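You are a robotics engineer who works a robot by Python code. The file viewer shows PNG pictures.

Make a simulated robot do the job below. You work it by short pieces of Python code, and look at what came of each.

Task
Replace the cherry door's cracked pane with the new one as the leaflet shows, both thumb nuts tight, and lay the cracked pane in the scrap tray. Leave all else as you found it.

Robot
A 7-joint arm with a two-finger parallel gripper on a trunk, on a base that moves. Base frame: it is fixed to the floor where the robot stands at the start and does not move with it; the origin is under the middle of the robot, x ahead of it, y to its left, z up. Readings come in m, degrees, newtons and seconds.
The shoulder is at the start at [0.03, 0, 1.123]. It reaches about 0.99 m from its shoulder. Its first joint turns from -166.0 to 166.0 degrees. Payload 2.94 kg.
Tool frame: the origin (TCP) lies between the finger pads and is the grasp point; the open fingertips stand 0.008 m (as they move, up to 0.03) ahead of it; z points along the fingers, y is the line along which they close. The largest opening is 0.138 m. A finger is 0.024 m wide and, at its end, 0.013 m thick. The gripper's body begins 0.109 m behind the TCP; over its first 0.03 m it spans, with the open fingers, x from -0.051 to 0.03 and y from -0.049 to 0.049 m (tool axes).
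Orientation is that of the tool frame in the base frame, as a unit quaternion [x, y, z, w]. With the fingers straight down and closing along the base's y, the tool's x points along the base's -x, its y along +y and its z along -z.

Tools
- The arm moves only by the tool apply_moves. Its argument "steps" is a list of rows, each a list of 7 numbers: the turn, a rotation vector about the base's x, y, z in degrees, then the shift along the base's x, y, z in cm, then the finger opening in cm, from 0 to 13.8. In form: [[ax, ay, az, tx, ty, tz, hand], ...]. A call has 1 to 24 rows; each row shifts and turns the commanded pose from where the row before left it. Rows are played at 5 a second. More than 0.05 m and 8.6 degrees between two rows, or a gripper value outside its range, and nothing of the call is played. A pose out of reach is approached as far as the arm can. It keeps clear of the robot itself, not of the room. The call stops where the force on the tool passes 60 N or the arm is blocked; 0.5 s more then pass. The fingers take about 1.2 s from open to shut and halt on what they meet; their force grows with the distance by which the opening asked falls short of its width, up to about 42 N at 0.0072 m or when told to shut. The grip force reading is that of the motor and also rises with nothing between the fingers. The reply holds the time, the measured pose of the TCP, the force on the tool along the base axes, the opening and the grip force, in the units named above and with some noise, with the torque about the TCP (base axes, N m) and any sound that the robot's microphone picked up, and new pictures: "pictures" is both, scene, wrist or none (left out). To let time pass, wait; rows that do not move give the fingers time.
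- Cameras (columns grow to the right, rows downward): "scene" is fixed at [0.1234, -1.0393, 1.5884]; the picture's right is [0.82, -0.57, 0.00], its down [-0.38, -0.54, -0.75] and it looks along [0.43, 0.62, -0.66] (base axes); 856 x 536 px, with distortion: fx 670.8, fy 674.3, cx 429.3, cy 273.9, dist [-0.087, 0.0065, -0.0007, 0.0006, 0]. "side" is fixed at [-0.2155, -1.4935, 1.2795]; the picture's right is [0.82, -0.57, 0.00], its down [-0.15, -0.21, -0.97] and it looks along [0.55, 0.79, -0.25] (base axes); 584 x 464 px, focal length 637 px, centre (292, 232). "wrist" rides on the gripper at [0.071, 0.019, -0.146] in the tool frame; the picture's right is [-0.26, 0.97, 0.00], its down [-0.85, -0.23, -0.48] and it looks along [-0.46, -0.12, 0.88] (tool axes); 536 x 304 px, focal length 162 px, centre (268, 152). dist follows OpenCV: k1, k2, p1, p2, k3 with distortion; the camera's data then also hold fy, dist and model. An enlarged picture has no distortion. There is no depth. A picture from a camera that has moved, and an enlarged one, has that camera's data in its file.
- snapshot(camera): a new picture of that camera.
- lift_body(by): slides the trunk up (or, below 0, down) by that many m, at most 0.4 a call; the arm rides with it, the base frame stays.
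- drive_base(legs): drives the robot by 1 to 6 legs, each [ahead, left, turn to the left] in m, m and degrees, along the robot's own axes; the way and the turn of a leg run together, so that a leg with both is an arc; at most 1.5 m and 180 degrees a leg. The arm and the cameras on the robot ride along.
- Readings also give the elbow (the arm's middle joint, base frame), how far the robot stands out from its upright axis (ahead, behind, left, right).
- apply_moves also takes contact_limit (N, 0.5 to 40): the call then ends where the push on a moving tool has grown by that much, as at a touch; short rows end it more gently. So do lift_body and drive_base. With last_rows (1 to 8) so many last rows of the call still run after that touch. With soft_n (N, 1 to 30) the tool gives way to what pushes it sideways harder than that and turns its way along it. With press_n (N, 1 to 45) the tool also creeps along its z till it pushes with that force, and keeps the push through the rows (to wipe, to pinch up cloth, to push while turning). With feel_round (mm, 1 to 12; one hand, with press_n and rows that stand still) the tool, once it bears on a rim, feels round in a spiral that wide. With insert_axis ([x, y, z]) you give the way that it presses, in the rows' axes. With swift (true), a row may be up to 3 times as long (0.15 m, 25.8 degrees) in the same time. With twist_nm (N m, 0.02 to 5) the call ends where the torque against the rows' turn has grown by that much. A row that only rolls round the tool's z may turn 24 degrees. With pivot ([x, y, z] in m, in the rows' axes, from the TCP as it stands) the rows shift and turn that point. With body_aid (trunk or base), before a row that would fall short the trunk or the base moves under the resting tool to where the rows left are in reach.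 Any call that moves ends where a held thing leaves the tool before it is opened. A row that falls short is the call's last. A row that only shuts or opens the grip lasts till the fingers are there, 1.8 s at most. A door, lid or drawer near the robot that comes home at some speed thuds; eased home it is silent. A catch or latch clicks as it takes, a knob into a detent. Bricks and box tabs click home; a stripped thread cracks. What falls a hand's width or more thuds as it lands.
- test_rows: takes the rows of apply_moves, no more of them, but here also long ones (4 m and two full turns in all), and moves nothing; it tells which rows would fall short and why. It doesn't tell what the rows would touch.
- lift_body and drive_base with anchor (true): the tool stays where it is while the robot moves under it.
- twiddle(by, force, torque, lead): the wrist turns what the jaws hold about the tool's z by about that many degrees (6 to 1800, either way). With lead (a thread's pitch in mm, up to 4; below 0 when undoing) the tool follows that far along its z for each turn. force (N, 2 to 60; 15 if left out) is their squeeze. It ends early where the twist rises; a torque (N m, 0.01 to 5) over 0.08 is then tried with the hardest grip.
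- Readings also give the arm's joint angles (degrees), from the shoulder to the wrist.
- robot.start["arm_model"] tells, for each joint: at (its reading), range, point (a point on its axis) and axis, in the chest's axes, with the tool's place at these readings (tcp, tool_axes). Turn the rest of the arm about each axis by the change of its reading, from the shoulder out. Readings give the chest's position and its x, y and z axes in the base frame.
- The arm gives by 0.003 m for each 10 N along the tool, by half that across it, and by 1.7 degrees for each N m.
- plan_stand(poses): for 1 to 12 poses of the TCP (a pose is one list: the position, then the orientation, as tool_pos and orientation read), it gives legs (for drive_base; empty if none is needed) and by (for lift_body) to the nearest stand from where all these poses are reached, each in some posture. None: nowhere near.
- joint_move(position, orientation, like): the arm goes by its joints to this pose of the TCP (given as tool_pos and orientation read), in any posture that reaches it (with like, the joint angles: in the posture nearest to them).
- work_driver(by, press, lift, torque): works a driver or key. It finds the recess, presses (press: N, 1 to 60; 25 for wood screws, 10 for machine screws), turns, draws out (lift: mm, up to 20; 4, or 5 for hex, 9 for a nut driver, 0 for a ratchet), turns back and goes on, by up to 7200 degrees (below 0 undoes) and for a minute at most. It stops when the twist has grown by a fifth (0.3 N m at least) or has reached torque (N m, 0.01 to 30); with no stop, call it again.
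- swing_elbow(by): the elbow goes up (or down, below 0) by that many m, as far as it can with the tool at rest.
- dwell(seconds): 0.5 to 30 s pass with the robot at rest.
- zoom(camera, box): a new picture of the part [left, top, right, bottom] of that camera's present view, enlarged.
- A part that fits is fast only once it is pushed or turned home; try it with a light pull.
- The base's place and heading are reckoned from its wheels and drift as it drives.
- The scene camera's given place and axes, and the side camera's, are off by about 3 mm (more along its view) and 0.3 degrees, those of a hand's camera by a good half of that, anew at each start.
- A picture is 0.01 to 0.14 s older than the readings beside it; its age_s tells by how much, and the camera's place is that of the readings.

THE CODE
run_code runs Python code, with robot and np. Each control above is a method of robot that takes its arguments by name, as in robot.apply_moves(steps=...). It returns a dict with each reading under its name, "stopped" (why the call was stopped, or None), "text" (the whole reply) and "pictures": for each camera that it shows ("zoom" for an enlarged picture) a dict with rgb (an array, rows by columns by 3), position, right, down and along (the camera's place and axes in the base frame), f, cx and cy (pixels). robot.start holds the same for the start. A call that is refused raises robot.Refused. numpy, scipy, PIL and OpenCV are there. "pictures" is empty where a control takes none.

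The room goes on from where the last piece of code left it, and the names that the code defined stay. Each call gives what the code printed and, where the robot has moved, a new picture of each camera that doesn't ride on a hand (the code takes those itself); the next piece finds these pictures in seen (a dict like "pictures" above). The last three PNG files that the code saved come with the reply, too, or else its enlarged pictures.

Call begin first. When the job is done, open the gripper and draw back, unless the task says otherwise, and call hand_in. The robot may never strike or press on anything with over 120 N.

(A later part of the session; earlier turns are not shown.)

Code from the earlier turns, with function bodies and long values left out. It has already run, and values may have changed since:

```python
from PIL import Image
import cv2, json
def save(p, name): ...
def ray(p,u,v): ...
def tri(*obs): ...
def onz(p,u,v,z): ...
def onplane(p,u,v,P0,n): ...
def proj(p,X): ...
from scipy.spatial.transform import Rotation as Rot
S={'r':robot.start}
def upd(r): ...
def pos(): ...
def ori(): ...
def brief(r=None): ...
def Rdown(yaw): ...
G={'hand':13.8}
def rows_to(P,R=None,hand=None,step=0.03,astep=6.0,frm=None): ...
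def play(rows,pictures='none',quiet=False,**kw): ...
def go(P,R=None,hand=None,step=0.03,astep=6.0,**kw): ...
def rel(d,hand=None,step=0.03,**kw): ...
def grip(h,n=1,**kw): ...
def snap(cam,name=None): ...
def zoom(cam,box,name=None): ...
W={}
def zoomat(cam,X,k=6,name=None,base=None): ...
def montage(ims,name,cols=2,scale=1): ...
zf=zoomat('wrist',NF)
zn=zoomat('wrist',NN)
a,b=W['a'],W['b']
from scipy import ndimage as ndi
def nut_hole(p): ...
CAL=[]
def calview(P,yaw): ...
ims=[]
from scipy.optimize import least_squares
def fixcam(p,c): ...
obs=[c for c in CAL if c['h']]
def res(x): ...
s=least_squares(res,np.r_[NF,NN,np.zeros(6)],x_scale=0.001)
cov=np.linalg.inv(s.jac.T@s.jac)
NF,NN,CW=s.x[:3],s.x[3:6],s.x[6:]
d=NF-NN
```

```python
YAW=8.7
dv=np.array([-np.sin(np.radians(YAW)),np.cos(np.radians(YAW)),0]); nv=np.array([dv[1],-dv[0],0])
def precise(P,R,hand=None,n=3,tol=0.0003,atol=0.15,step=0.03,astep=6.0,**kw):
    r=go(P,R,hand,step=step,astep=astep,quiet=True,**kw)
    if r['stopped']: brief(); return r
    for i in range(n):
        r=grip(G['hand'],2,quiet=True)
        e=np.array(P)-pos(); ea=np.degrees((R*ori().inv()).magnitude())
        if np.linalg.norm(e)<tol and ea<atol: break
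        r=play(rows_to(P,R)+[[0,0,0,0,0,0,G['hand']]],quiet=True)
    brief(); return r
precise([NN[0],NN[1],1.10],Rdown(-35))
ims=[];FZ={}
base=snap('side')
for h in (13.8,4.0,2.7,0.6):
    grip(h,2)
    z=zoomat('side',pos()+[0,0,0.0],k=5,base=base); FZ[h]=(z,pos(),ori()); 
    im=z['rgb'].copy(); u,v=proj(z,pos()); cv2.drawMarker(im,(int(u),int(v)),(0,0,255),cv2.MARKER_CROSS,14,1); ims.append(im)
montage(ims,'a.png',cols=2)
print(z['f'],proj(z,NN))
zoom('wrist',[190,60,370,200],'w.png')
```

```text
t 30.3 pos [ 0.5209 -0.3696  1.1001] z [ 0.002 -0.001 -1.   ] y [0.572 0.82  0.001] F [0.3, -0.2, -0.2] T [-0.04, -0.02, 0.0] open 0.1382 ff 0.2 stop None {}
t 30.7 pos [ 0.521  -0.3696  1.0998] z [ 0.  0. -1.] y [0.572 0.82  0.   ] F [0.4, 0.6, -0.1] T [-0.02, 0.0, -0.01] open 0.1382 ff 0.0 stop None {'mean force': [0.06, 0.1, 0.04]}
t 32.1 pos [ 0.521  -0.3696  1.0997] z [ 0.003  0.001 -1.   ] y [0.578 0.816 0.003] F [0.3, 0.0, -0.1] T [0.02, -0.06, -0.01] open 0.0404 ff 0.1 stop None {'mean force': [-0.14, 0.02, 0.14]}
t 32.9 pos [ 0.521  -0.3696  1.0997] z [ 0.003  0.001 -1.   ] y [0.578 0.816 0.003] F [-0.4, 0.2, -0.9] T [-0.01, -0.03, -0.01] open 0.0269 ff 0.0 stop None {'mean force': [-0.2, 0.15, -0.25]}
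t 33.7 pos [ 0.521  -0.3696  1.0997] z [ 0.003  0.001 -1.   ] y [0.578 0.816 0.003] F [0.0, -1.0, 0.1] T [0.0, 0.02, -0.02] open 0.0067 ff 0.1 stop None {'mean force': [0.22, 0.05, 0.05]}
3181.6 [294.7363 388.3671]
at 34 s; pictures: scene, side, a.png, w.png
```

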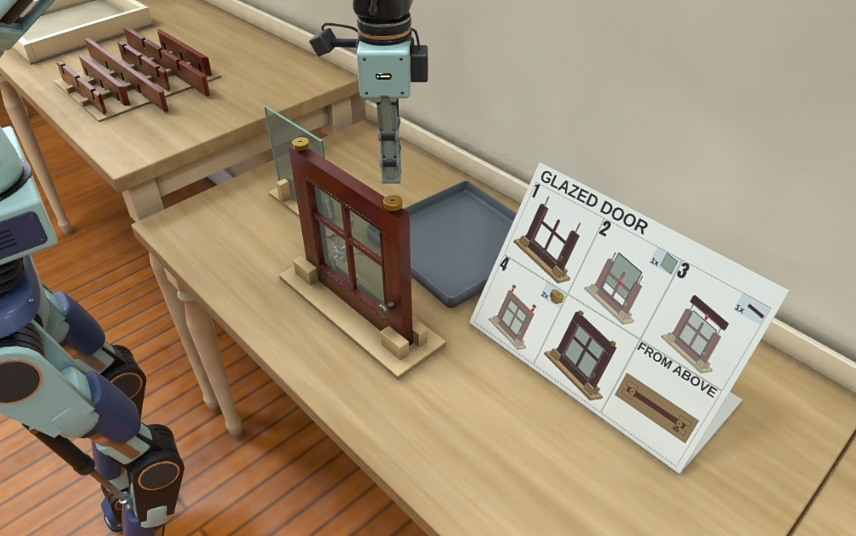

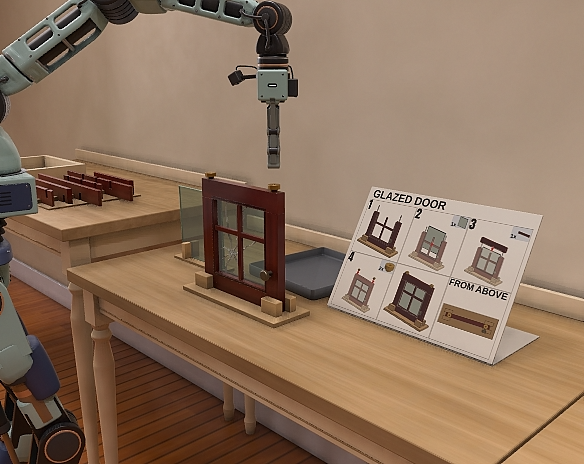

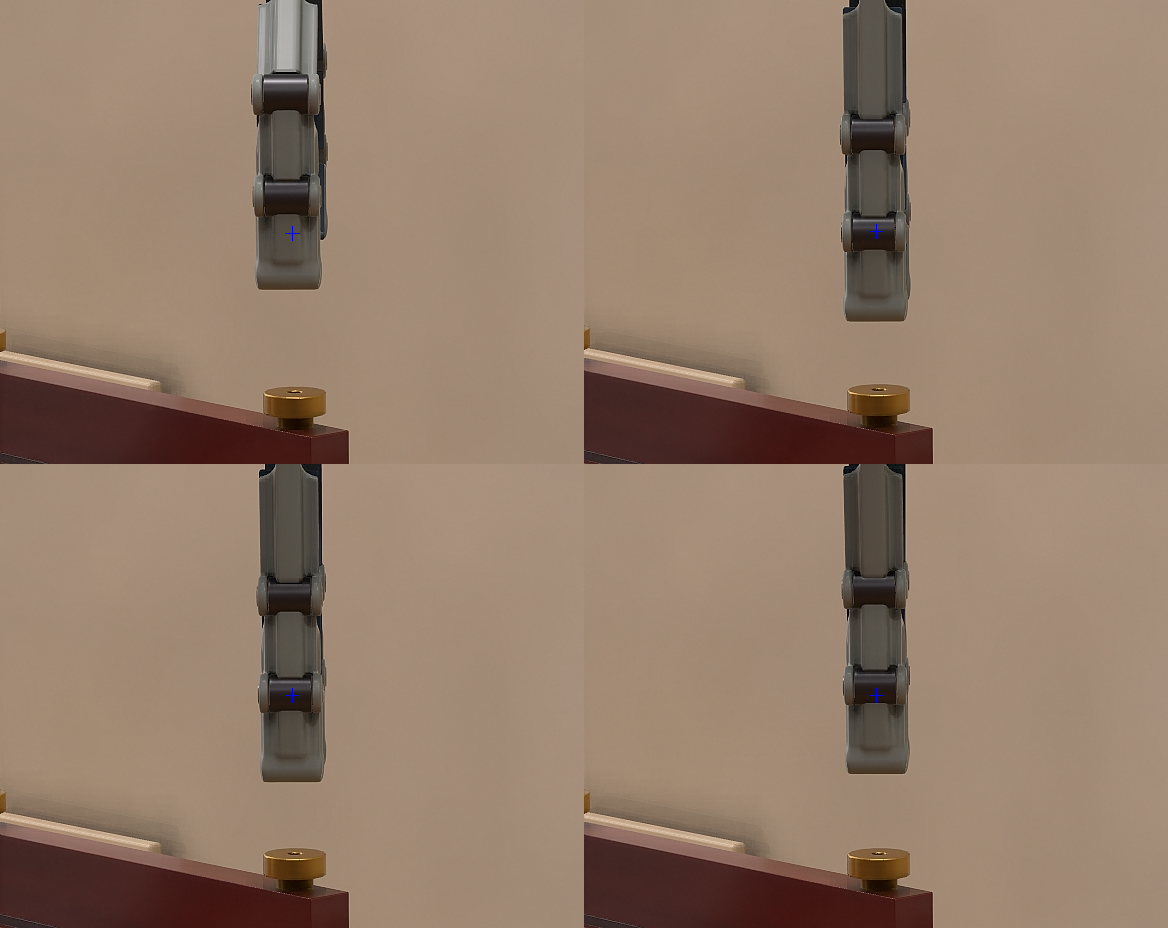

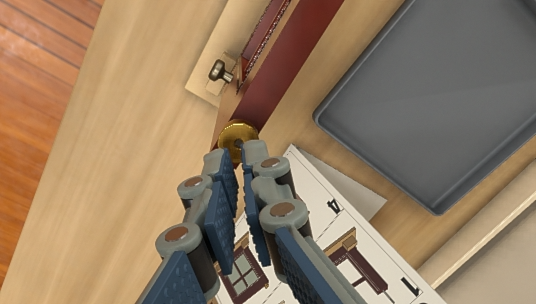

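```python
Pm=NN+dv*0.06
precise([Pm[0],Pm[1],1.075],Rdown(YAW),hand=2.7,n=1)
r=play([[0,0,0,0,0,-0.15,2.7]]*24,contact_limit=3); print(r['text'])
r=grip(2.7,3)
zoomat('side',pos()+[0,0,-0.02],k=6,name='a.png')
rel([0,0,0.04])
```

```text
t 37.1 pos [ 0.5131 -0.3109  1.0752] z [ 0.006  0.002 -1.   ] y [-0.154  0.988  0.002] F [-0.4, 1.1, -0.1] T [0.01, 0.04, -0.01] open 0.0265 ff 0.0 stop None {}
t 41.2 pos [ 0.513  -0.3104  1.0517] z [ 0.006  0.002 -1.   ] y [-0.154  0.988  0.002] F [-0.4, 0.3, 0.7] T [0.03, 0.01, -0.02] open 0.0265 ff 0.1 stop stopped in row 18: the force on the tool changed by as much as was asked; the commanded pose now lies on the row's line, as far along as the tool got {}
t: 41.2
tool_pos: [0.513, -0.3104, 1.0517]
orientation: [-0.077, 0.997, 0.001, 0.003]
force: [-0.4, 0.3, 0.7]
torque: [0.03, 0.01, -0.02]
opening: 0.0265
finger_force: 0.1
joint angles: [15.0, 41.2, -27.9, 80.9, 20.5, 62.8, -55.2]
elbow: [0.2783, -0.0819, 1.4564]
joints allow a turn about the tool's z of: [250.0, -160.0]
trunk travel left (down, up): [-0.424, 0.03]
robot x, y, heading: [-0.0014, -0.0005, -0.2]
stands out: [0.565, 0.283, 0.283, 0.361]
chest position: [0.0008, 0.0013, 1.202]
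chest axes: [[1.0, 0.0, -0.0001], [0.0, 1.0, -0.0001], [0.0001, 0.0001, 1.0]]
stopped in row 18: the force on the tool changed by as much as was asked; the commanded pose now lies on the row's line, as far along as the tool got
t 41.8 pos [ 0.5129 -0.3103  1.0517] z [-0.002  0.006 -1.   ] y [-0.154  0.988  0.006] F [-0.5, 0.8, 0.4] T [0.0, -0.03, 0.03] open 0.0265 ff 0.0 stop None {'mean force': [-0.11, -0.09, 0.31]}
t 42.7 pos [ 0.5118 -0.3094  1.0925] z [-0.     0.006 -1.   ] y [-0.152  0.988  0.006] F [0.1, 0.1, 0.0] T [-0.01, -0.01, 0.01] open 0.0265 ff 0.0 stop None {}
at 43 s; pictures: scene, side, a.png
```

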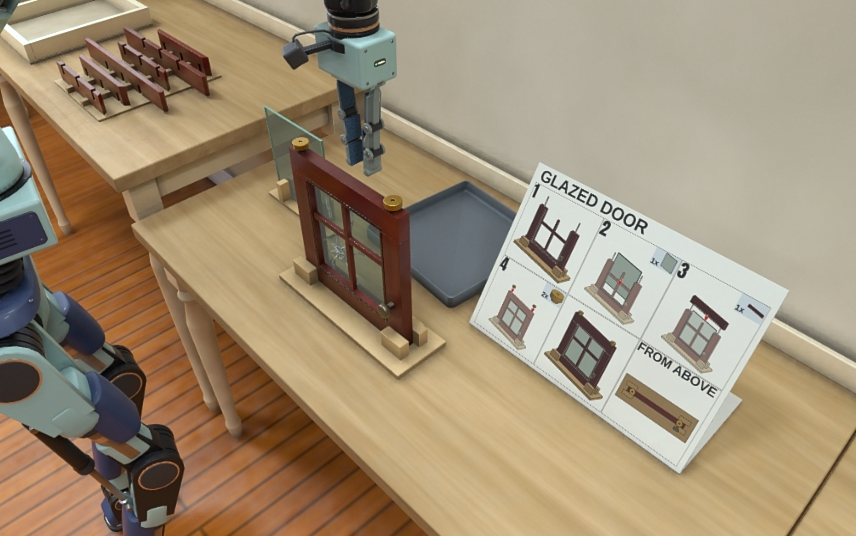

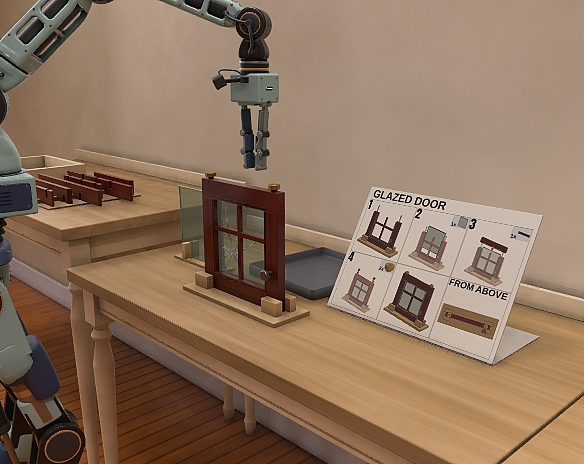

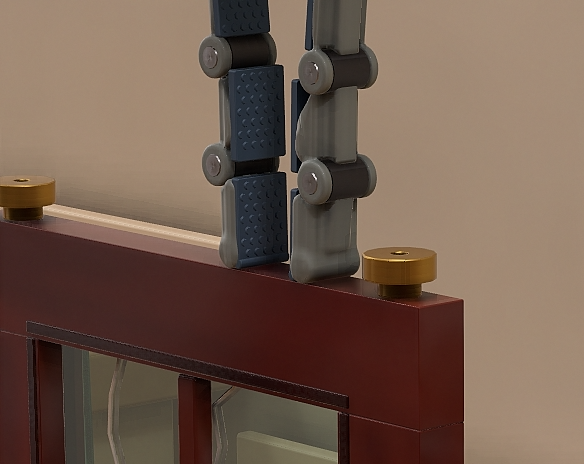

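```python
ZR=1.0510
precise([NN[0],NN[1],1.085],Rdown(YAW),hand=4.2,n=1)
precise([NN[0],NN[1],ZR+0.0035],Rdown(YAW),hand=4.2,n=2,step=0.01,contact_limit=4)
z1=zoomat('side',NN,k=6); z2=zoomat('scene',NN,k=6); z3=zoomat('wrist',NN,k=3)
montage([z1,z3],'a.png'); save(z2,'b.png')
print(proj(fixcam(z3,CW),NN),nut_hole(z3))
```

```text
t 44.8 pos [ 0.5221 -0.368   1.0855] z [ 0.002 -0.002 -1.   ] y [-0.152  0.988 -0.002] F [1.0, -0.1, 0.2] T [-0.04, -0.04, 0.01] open 0.0415 ff 0.0 stop None {}
t 48.4 pos [ 0.5238 -0.369   1.055 ] z [-0.001 -0.008 -1.   ] y [-0.154  0.988 -0.008] F [0.0, 0.5, 1.3] T [-0.03, -0.02, 0.03] open 0.0416 ff 0.2 stop None {}
[266.7786 154.628 ] (np.float64(265.2085308056872), np.float64(156.70142180094786), np.int64(211))
at 48 s; pictures: scene, side, a.png, b.png
```

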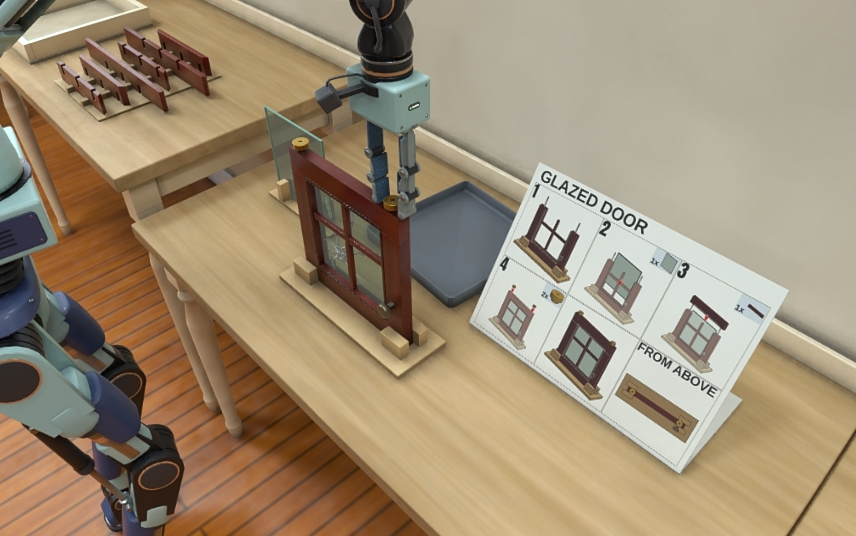

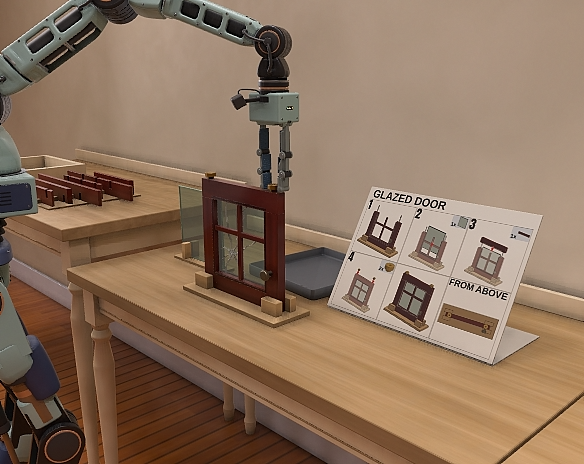

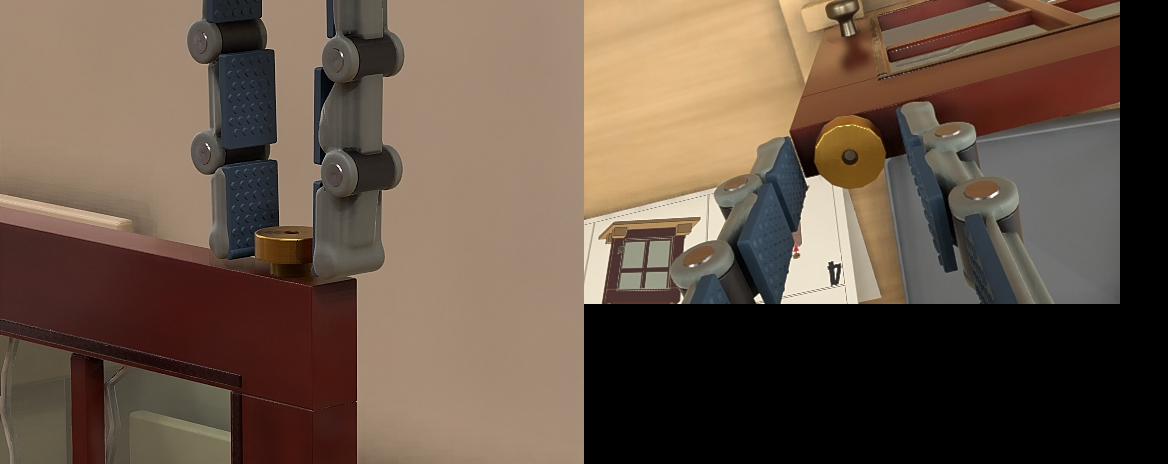

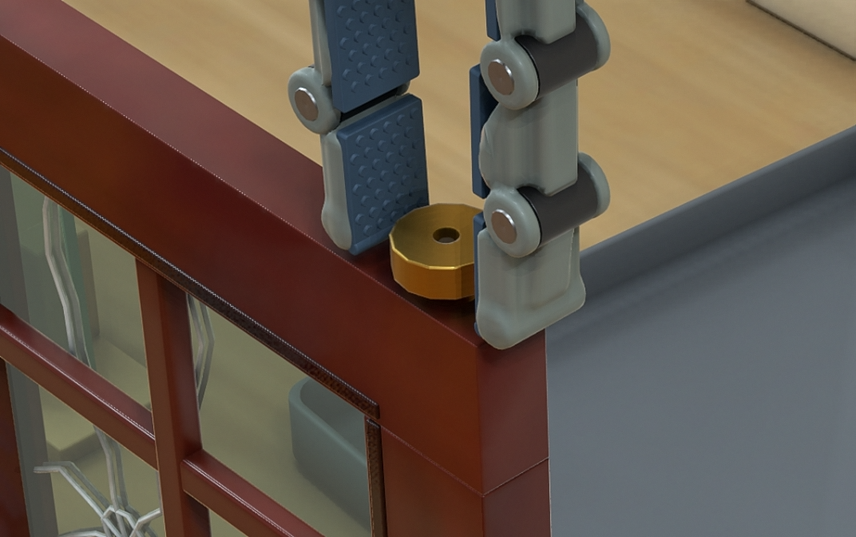

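```python
def settle(P,R,n=8,tol=0.0005,atol=0.3,gain=0.6,verbose=False):
    h=G['hand']
    for i in range(n+1):
        e=np.array(P)-pos(); rv=(R*ori().inv()).as_rotvec(degrees=True)
        if verbose: print((e*1000).round(1),rv.round(2))
        if (np.linalg.norm(e)<tol and np.linalg.norm(rv)<atol) or i==n: break
        if np.linalg.norm(rv)<atol*0.8: rv=rv*0
        play([list(map(float,np.r_[rv*gain*0.8,e*100*gain,h])),[0,0,0,0,0,0,h]],quiet=True)
    brief()
settle([NN[0],NN[1],ZR+0.0035],Rdown(YAW),verbose=True)
```

```text
[-2.2 -0.7 -0.5] [ 0.47 -0.08 -0.13]
[-0.6  1.2 -0.1] [0.1  0.24 0.44]
[-1.  1.  0.] [-0.33 -0.25 -0.25]
[ 1.7 -1.  -0.6] [ 0.46  0.03 -0.25]
[0.9 0.7 1.3] [-0.1  -0.24  0.21]
[ 0.1 -1.1 -0.5] [-0.1  -0.24  0.21]
[ 0.1 -1.  -0.5] [-0.1  -0.24  0.21]
[-0.9  1.2  0.2] [ 0.1   0.24 -0.36]
[ 0.  -0.6 -0.2] [ 0.21  0.25 -0.36]
t 52.7 pos [ 0.5216 -0.3691  1.0547] z [ 0.004 -0.004 -1.   ] y [-0.157  0.988 -0.004] F [-0.6, -0.4, -0.2] T [-0.01, -0.01, -0.01] open 0.042 ff 0.6 stop None {}
at 53 s; pictures: scene, side
```

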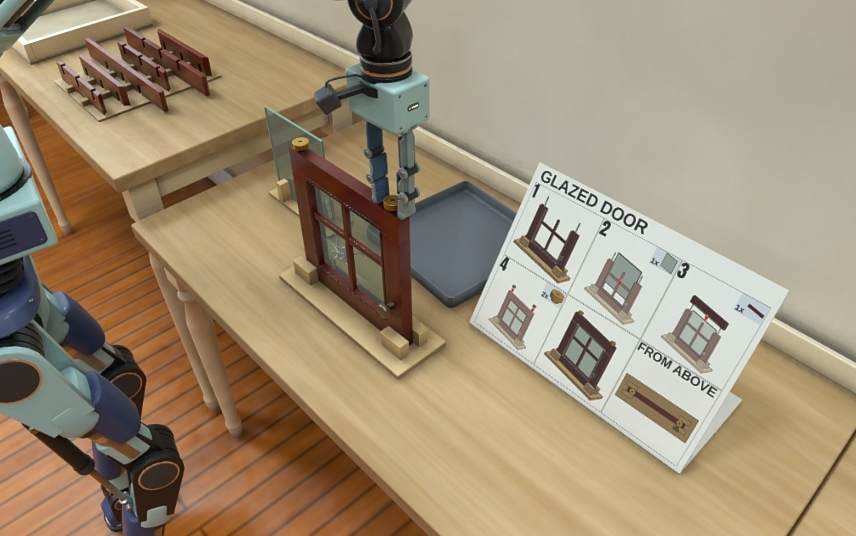

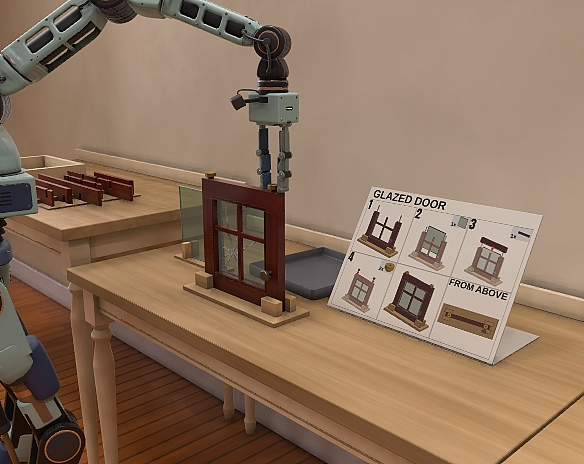

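```python
SB=snap('side')
z0=zoomat('side',NN,k=6,base=SB)
r=upd(robot.twiddle(by=-360,force=15,torque=0.8,lead=-1.0)); print(r['text'])
G['hand']=r['opening']*100
z1=zoomat('side',NN,k=6,base=SB)
montage([z0,z1],'a.png',scale=1.4)
```

```text
t: 84.9
tool_pos: [0.5214, -0.3696, 1.0554]
orientation: [-0.072, 0.997, 0.001, 0.002]
force: [0.0, 0.7, 0.0]
mean force: [-0.06, 0.02, -0.07]
torque: [0.03, 0.0, 0.0]
opening: 0.039
finger_force: 0.1
joint angles: [29.1, 45.8, -14.2, 68.0, 11.2, 67.4, -51.7]
elbow: [0.2749, -0.1452, 1.4307]
trunk travel left (down, up): [-0.423, 0.03]
robot x, y, heading: [-0.0014, -0.0005, -0.2]
stands out: [0.574, 0.283, 0.283, 0.422]
chest position: [0.0008, 0.0012, 1.2021]
chest axes: [[1.0, 0.0, 0.0], [0.0, 1.0, 0.0], [0.0, 0.0, 1.0]]
fingers rolled: -360.0
strokes: 4
at 85 s; pictures: scene, side, a.png
```

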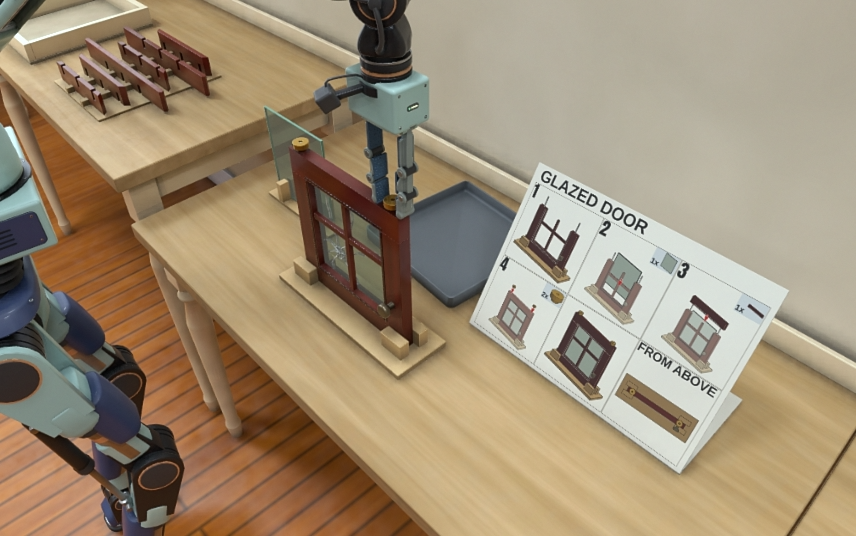

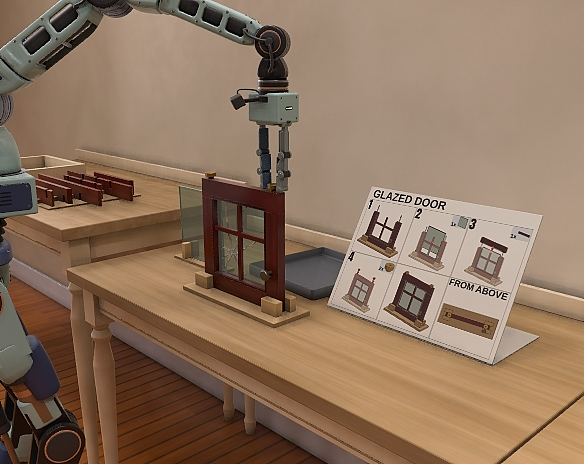

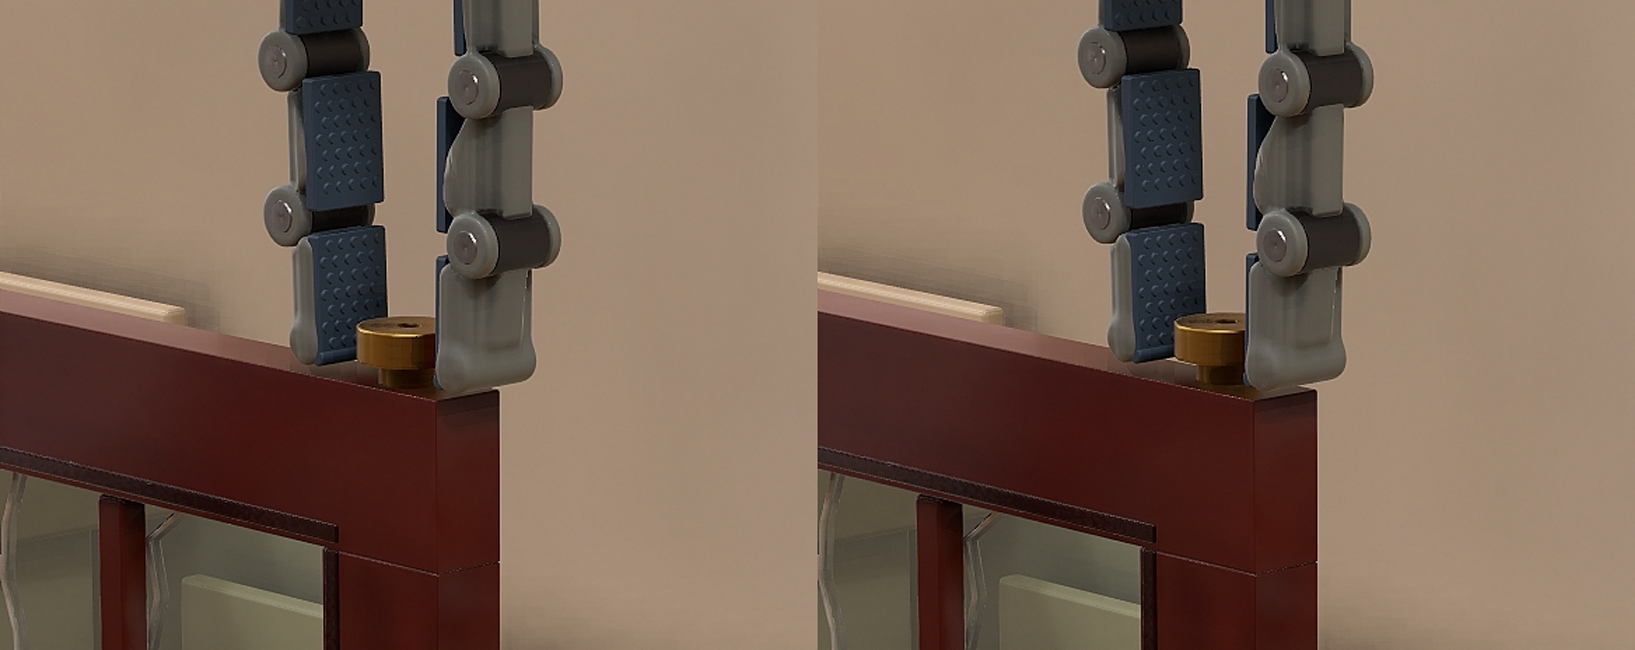

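```python
import datetime
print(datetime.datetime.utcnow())
r=upd(robot.twiddle(by=-1800,force=15,lead=-1.0)); print(r['text'])
G['hand']=r['opening']*100
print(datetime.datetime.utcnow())
z1=zoomat('side',NN,k=6,base=SB)
montage([z0,z1],'a.png',scale=1.4)
```

```text
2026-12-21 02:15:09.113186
t: 154.7
tool_pos: [0.5217, -0.3705, 1.0578]
orientation: [0.901, -0.433, -0.004, 0.006]
force: [0.2, -0.4, -0.4]
mean force: [-0.02, 0.11, 0.15]
torque: [0.03, 0.01, 0.0]
opening: 0.039
finger_force: 0.1
joint angles: [48.4, 47.0, 21.5, 67.0, -17.3, 69.3, -155.6]
elbow: [0.2279, -0.2039, 1.4248]
trunk travel left (down, up): [-0.423, 0.03]
robot x, y, heading: [-0.0014, -0.0005, -0.2]
stands out: [0.58, 0.283, 0.283, 0.46]
chest position: [0.0008, 0.0012, 1.2021]
chest axes: [[1.0, 0.0, 0.0], [0.0, 1.0, 0.0], [0.0, 0.0, 1.0]]
fingers rolled: -1020.0
strokes: 7
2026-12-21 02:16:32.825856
at 155 s; pictures: scene, side, a.png
```

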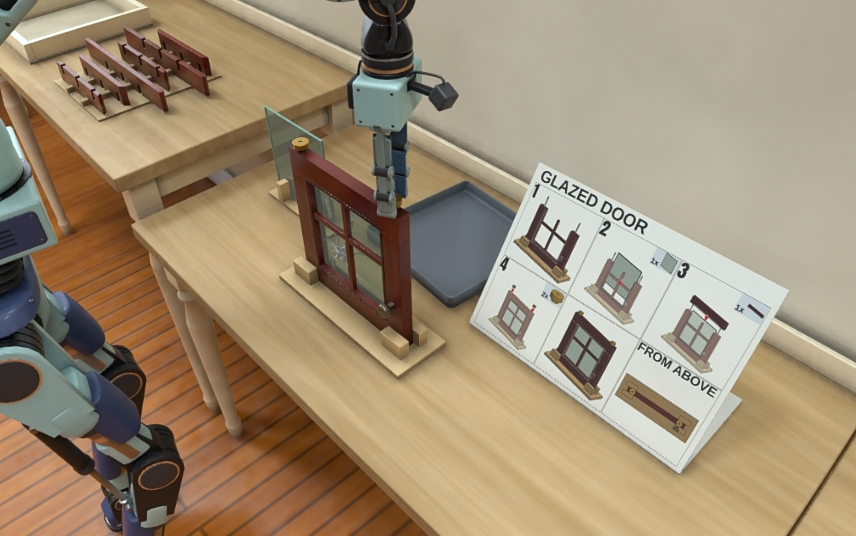

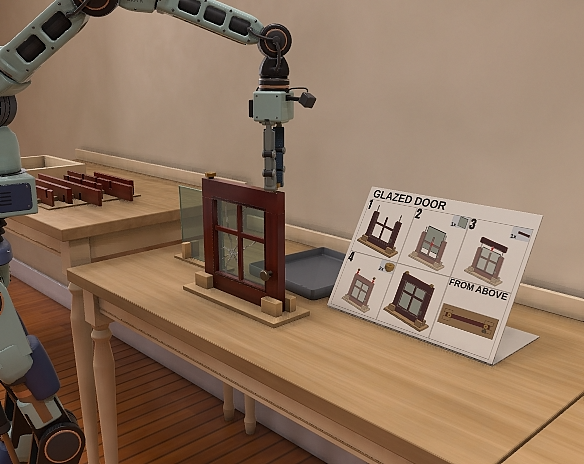

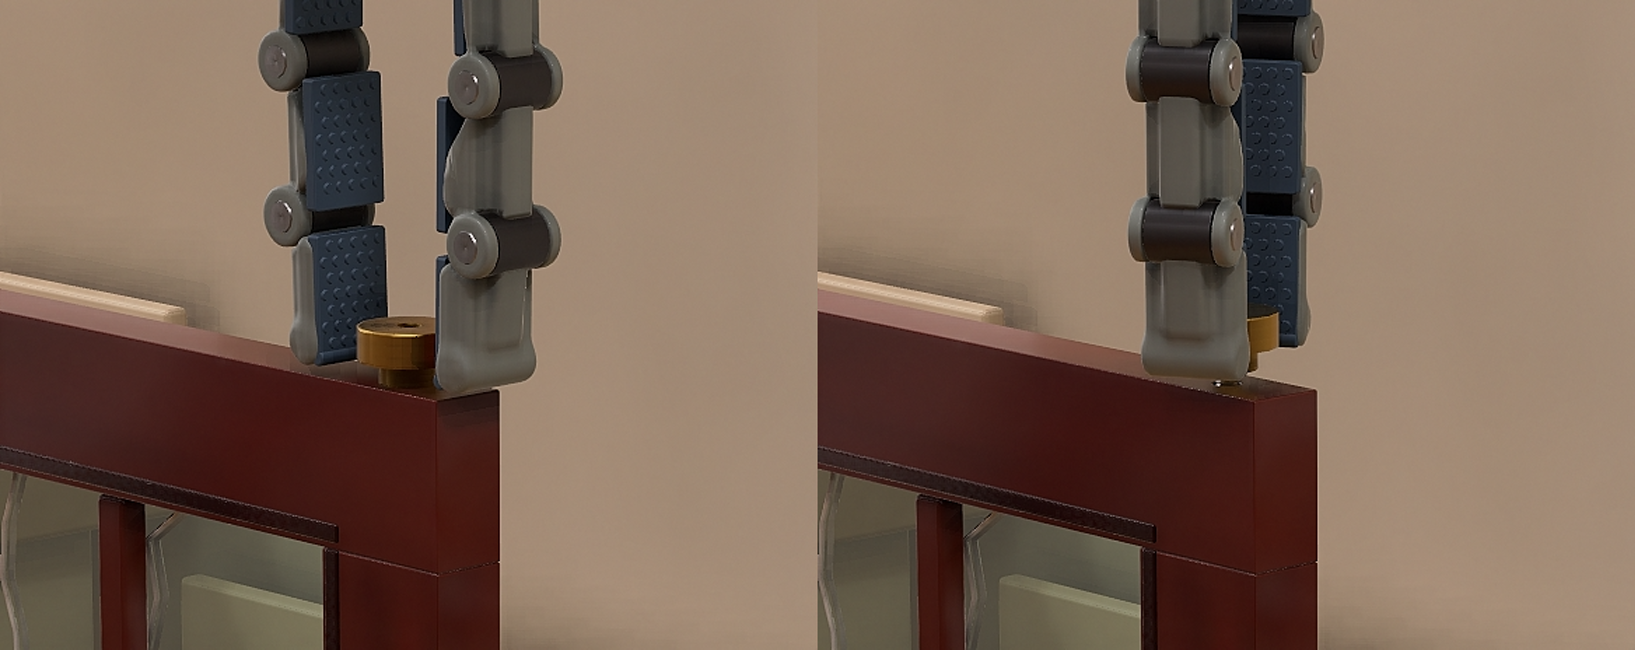

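```python
tot=1380
for i in range(2):
    r=upd(robot.twiddle(by=-1800,force=15,lead=-1.0)); G['hand']=r['opening']*100
    tot+=abs(r['fingers rolled']); brief(); print(r['text'].split('chest axes')[1].split('\n',1)[1],tot)
    if r['stopped'] or r['finger_force']>3: break
z1=zoomat('side',NN,k=6,base=SB)
montage([z0,z1],'a.png',scale=1.4)
```

```text
t 182.8 pos [ 0.522 -0.37   1.064] z [-0.01  -0.006 -1.   ] y [-0.779 -0.627  0.012] F [0.2, 0.1, -0.5] T [0.01, -0.02, 0.0] open 0.027 ff 41.9 stop it has come off its thread and is still held {}
fingers rolled: -360.0
strokes: 3
stopped: it has come off its thread and is still held 1740.0
at 183 s; pictures: scene, side, a.png
```

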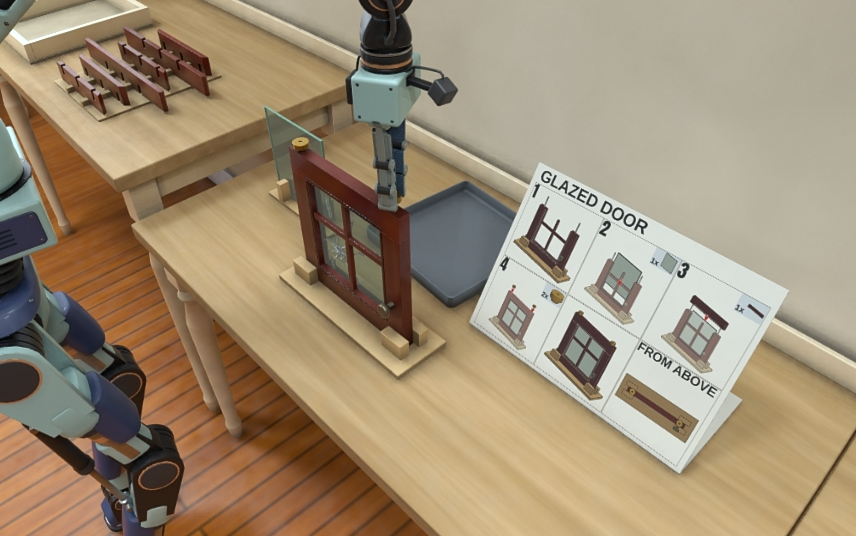

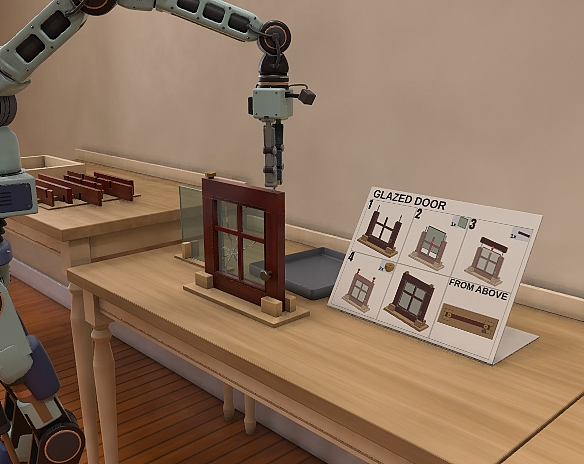

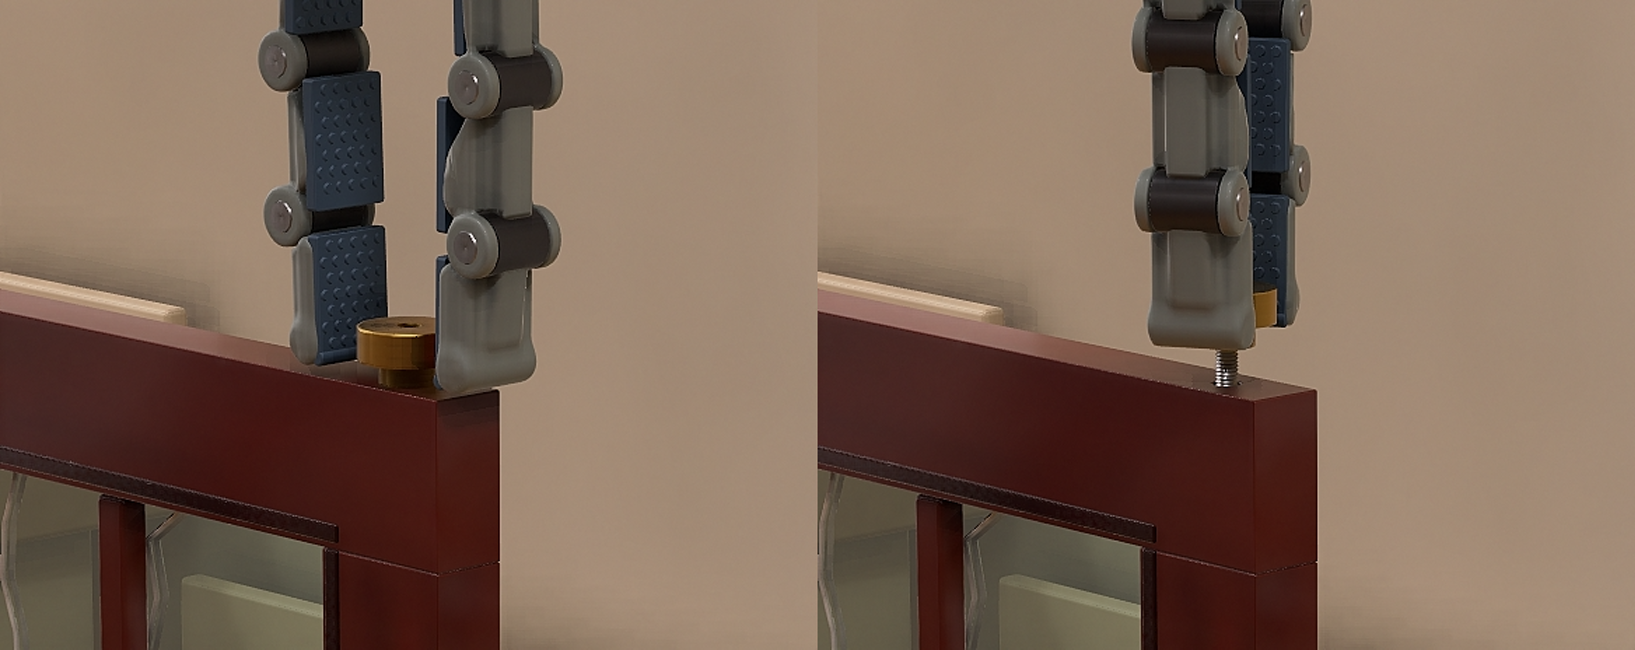

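```python
G['hand']=0
NUTN_off=(pos(),ori())
r=play([[0,0,0,0,0,0.3,0]]*5+[[0,0,0,0,0,1.5,0]]*3,contact_limit=6)
sc=snap('scene')
for n,uv in dict(edgeF=(135,228),edgeN=(440,535),leafA=(471,322),leafB=(681,471),leafBack=(741,399),seam=(790,535),backF=(366,119),base1=(399,378),base2=(445,345),base3=(279,277)).items():
    print(n,onz(sc,*uv,0.735))
print('leaf top',tri((sc,540,162),(SB,371,187)),tri((sc,788,290),(SB,543,215)))
z=zoomat('wrist',pos()+[0,0,-0.025],k=3,name='w.png')
z1=zoomat('side',NN+[0,0,0.02],k=6,base=SB,name='a.png')
```

```text
t 186.0 pos [ 0.5208 -0.3692  1.1231] z [-0.009 -0.009 -1.   ] y [-0.779 -0.627  0.013] F [0.3, 0.5, -0.8] T [-0.04, -0.01, -0.02] open 0.027 ff 41.2 stop None {}
edgeF [0.2471 0.2354 0.735 ]
edgeN [ 0.3859 -0.6873  0.735 ]
leafA [ 0.6648 -0.3916  0.735 ]
leafB [ 0.7316 -0.8119  0.735 ]
leafBack [ 0.9173 -0.7822  0.735 ]
seam [ 0.7753 -0.9706  0.735 ]
backF [0.8909 0.3544 0.735 ]
base1 [ 0.4896 -0.426   0.735 ]
base2 [ 0.5944 -0.4099  0.735 ]
base3 [ 0.4349 -0.0853  0.735 ]
leaf top (array([ 0.8163, -0.3574,  0.9937]), [4.8, 4.8]) (array([ 0.8747, -0.7863,  0.999 ]), [3.1, 3.1])
at 186 s; pictures: scene, side, w.png, a.png
```

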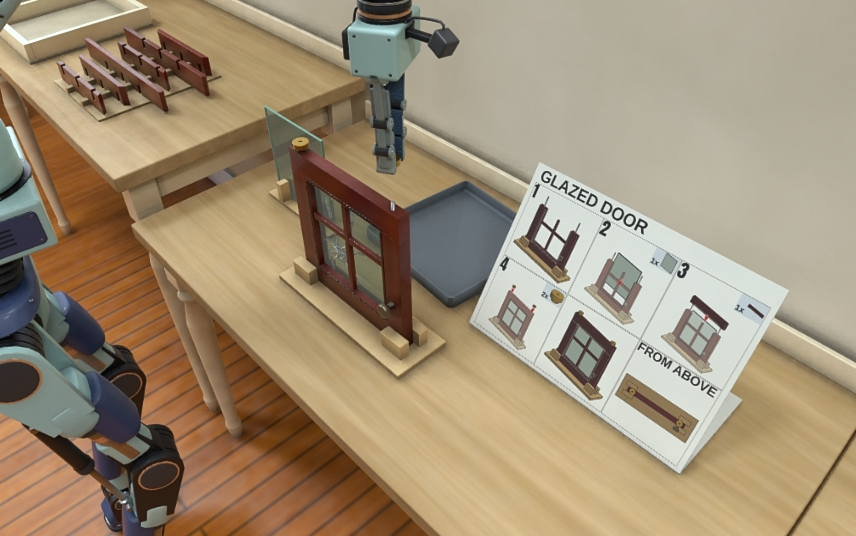

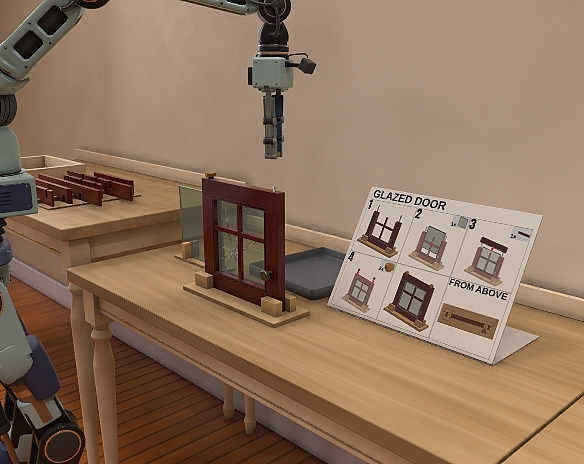

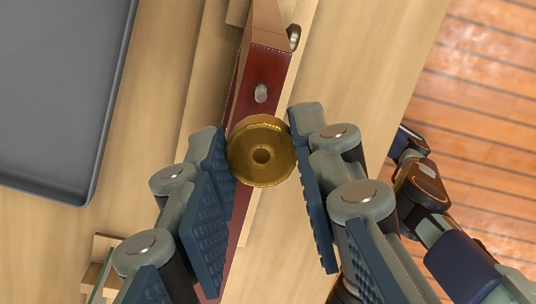

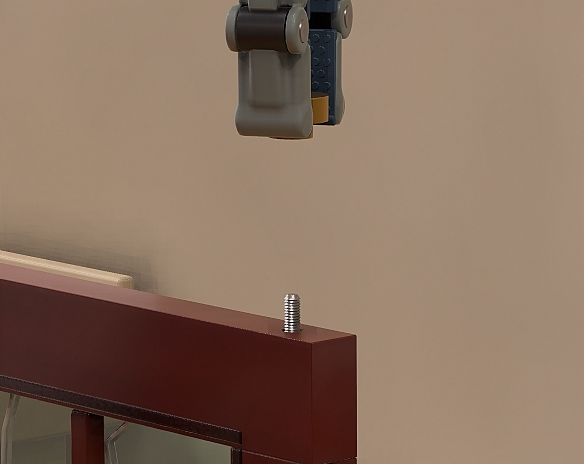

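```python
PN=np.array([0.415,-0.50])
go([PN[0],PN[1],1.12],Rdown(YAW))
go([PN[0],PN[1],0.80],Rdown(YAW))
settle([PN[0],PN[1],0.80],Rdown(YAW),n=3,tol=0.001)
r=play([[0,0,0,0,0,-0.2,0]]*24,contact_limit=2.5); print(r['text'])
grip(0,3)
z1=zoomat('side',pos()+[0,0,-0.02],k=6,base=SB,name='a.png')
```

```text
t 190.6 pos [ 0.417  -0.5002  1.121 ] z [ 0.002 -0.002 -1.   ] y [-0.152  0.988 -0.002] F [-0.7, 0.0, -0.2] T [-0.01, -0.04, 0.02] open 0.027 ff 41.3 stop None {}
t 193.2 pos [ 0.4141 -0.4998  0.7974] z [ 0.002  0.    -1.   ] y [-0.157  0.988 -0.   ] F [0.2, 0.1, -0.1] T [0.0, 0.01, 0.01] open 0.027 ff 41.4 stop None {}
t 194.4 pos [ 0.4146 -0.5     0.8005] z [-0.002  0.004 -1.   ] y [-0.15   0.989  0.004] F [-0.3, -0.8, 0.2] T [0.0, 0.03, 0.01] open 0.027 ff 42.0 stop None {}
t 198.2 pos [ 0.4152 -0.5002  0.7725] z [-0.002  0.004 -1.   ] y [-0.15   0.989  0.004] F [-0.3, 0.5, 0.3] T [0.0, 0.0, 0.02] open 0.027 ff 41.0 stop stopped in row 17: the force on the tool changed by as much as was asked; the commanded pose now lies on the row's line, as far along as the tool got {}
t: 198.2
tool_pos: [0.4152, -0.5002, 0.7725]
orientation: [-0.075, 0.997, 0.002, -0.001]
force: [-0.3, 0.5, 0.3]
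torque: [0.0, 0.0, 0.02]
opening: 0.027
finger_force: 41.0
joint angles: [52.1, 75.1, -0.6, 59.0, 0.8, 46.1, -61.4]
elbow: [0.2481, -0.2817, 1.2639]
joints allow a turn about the tool's z of: [260.0, -130.0]
trunk travel left (down, up): [-0.423, 0.03]
robot x, y, heading: [-0.0014, -0.0005, -0.2]
stands out: [0.468, 0.283, 0.283, 0.554]
chest position: [0.0008, 0.0012, 1.202]
chest axes: [[1.0, 0.0, 0.0], [0.0, 1.0, 0.0], [0.0, 0.0, 1.0]]
stopped in row 17: the force on the tool changed by as much as was asked; the commanded pose now lies on the row's line, as far along as the tool got
t 198.9 pos [ 0.4152 -0.5002  0.7725] z [-0.002  0.004 -1.   ] y [-0.15   0.989  0.004] F [0.5, 0.1, -0.9] T [0.01, -0.02, 0.0] open 0.027 ff 42.2 stop None {'mean force': [-0.32, 0.26, 0.01]}
at 199 s; pictures: scene, side, a.png
```

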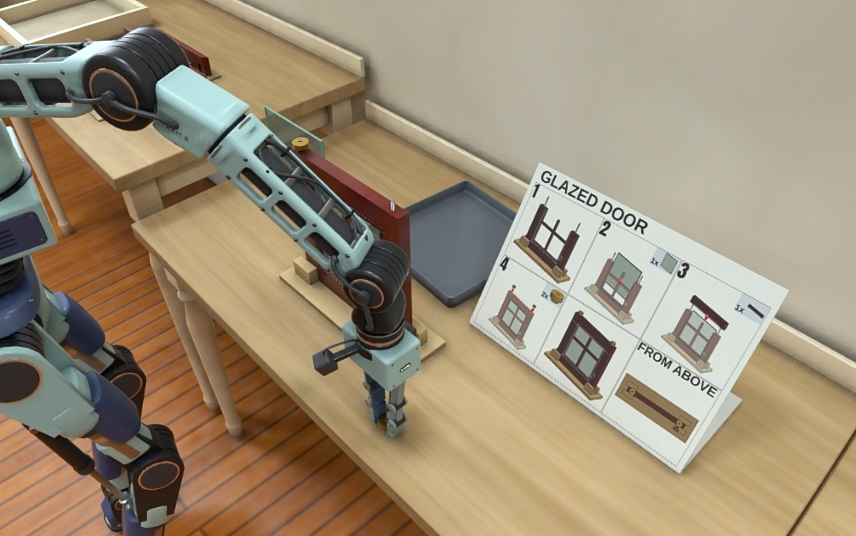

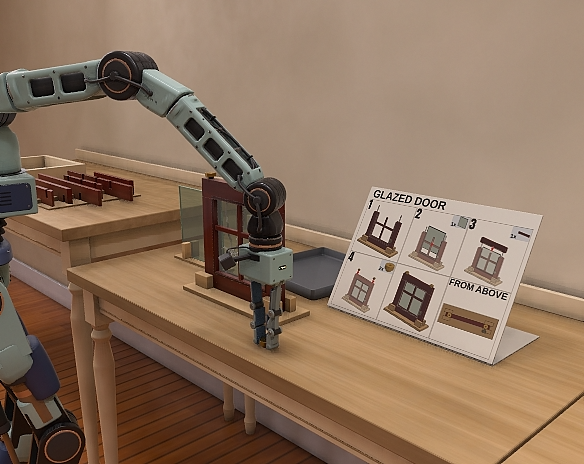

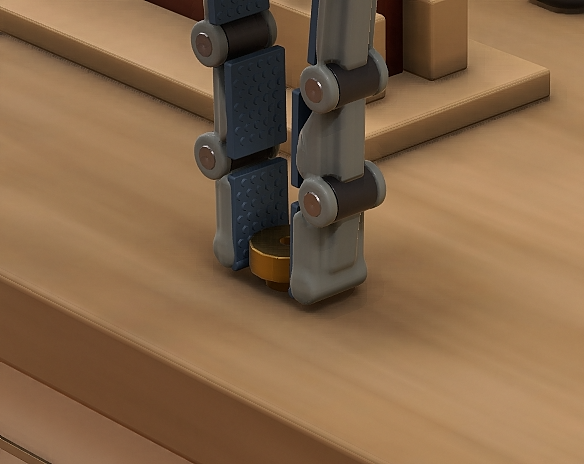

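```python
play([[0,0,0,0,0,-0.04,0],[0,0,0,0,0,0,0]])
PN_pose=(pos(),ori())
grip(4.2,2)
rel([0,0,0.05],step=0.015)
z=zoomat('wrist',[PN[0],PN[1],0.755],k=4); z1=zoomat('side',[PN[0],PN[1],0.755],k=6,base=SB)
montage([z,z1],'a.png')
go([PN[0],PN[1],1.11],Rdown(YAW))
go([NF[0],NF[1],1.11],Rdown(YAW))
go([NF[0],NF[1],1.08],Rdown(YAW)); settle([NF[0],NF[1],1.08],Rdown(YAW),n=4,tol=0.0008)
z3=zoomat('wrist',NF,k=4,name='w.png'); h=nut_hole(z3); print(h,proj(fixcam(z3,CW),NF)); print(onz(fixcam(z3,CW),h[0],h[1],NF[2]),NF)
```

```text
t 199.4 pos [ 0.4152 -0.5002  0.7725] z [-0.002  0.004 -1.   ] y [-0.15   0.989  0.004] F [1.0, 0.3, 0.7] T [-0.02, 0.03, 0.01] open 0.027 ff 41.7 stop None {}
t 200.2 pos [ 0.4155 -0.5     0.7708] z [-0.002  0.004 -1.   ] y [-0.15   0.989  0.004] F [-0.1, -0.4, 0.1] T [0.04, 0.0, -0.03] open 0.0424 ff 0.0 stop None {'mean force': [0.25, -0.32, 0.12]}
t 201.5 pos [ 0.4155 -0.5006  0.8212] z [-0.002  0.002 -1.   ] y [-0.15   0.989  0.002] F [0.1, 0.2, -0.3] T [0.01, -0.03, -0.02] open 0.042 ff 0.1 stop None {}
t 204.0 pos [ 0.4143 -0.4981  1.1086] z [ 0.    -0.002 -1.   ] y [-0.152  0.988 -0.002] F [0.3, -0.5, -0.5] T [0.04, 0.02, -0.01] open 0.0423 ff 0.1 stop None {}
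t 206.8 pos [ 0.4874 -0.1463  1.113 ] z [-0.002 -0.004 -1.   ] y [-0.15   0.989 -0.004] F [0.3, 1.1, -0.4] T [0.01, -0.01, 0.01] open 0.0423 ff 0.2 stop None {}
t 207.6 pos [ 0.4879 -0.1476  1.078 ] z [ 0.003  0.008 -1.   ] y [-0.15   0.989  0.008] F [-0.5, -0.1, 0.2] T [0.0, -0.01, -0.03] open 0.0423 ff 0.0 stop None {}
t 210.0 pos [ 0.4882 -0.1472  1.0806] z [-0.     0.006 -1.   ] y [-0.15   0.989  0.006] F [0.5, -0.2, 0.0] T [-0.02, 0.02, -0.03] open 0.0423 ff 0.0 stop None {}
(np.float64(261.6818181818182), np.float64(156.28246753246754), np.int64(308)) [263.9453 154.0871]
[ 0.4881 -0.1476  1.0331] [ 0.4875 -0.1468  1.0331]
at 210 s; pictures: scene, side, a.png, w.png
```

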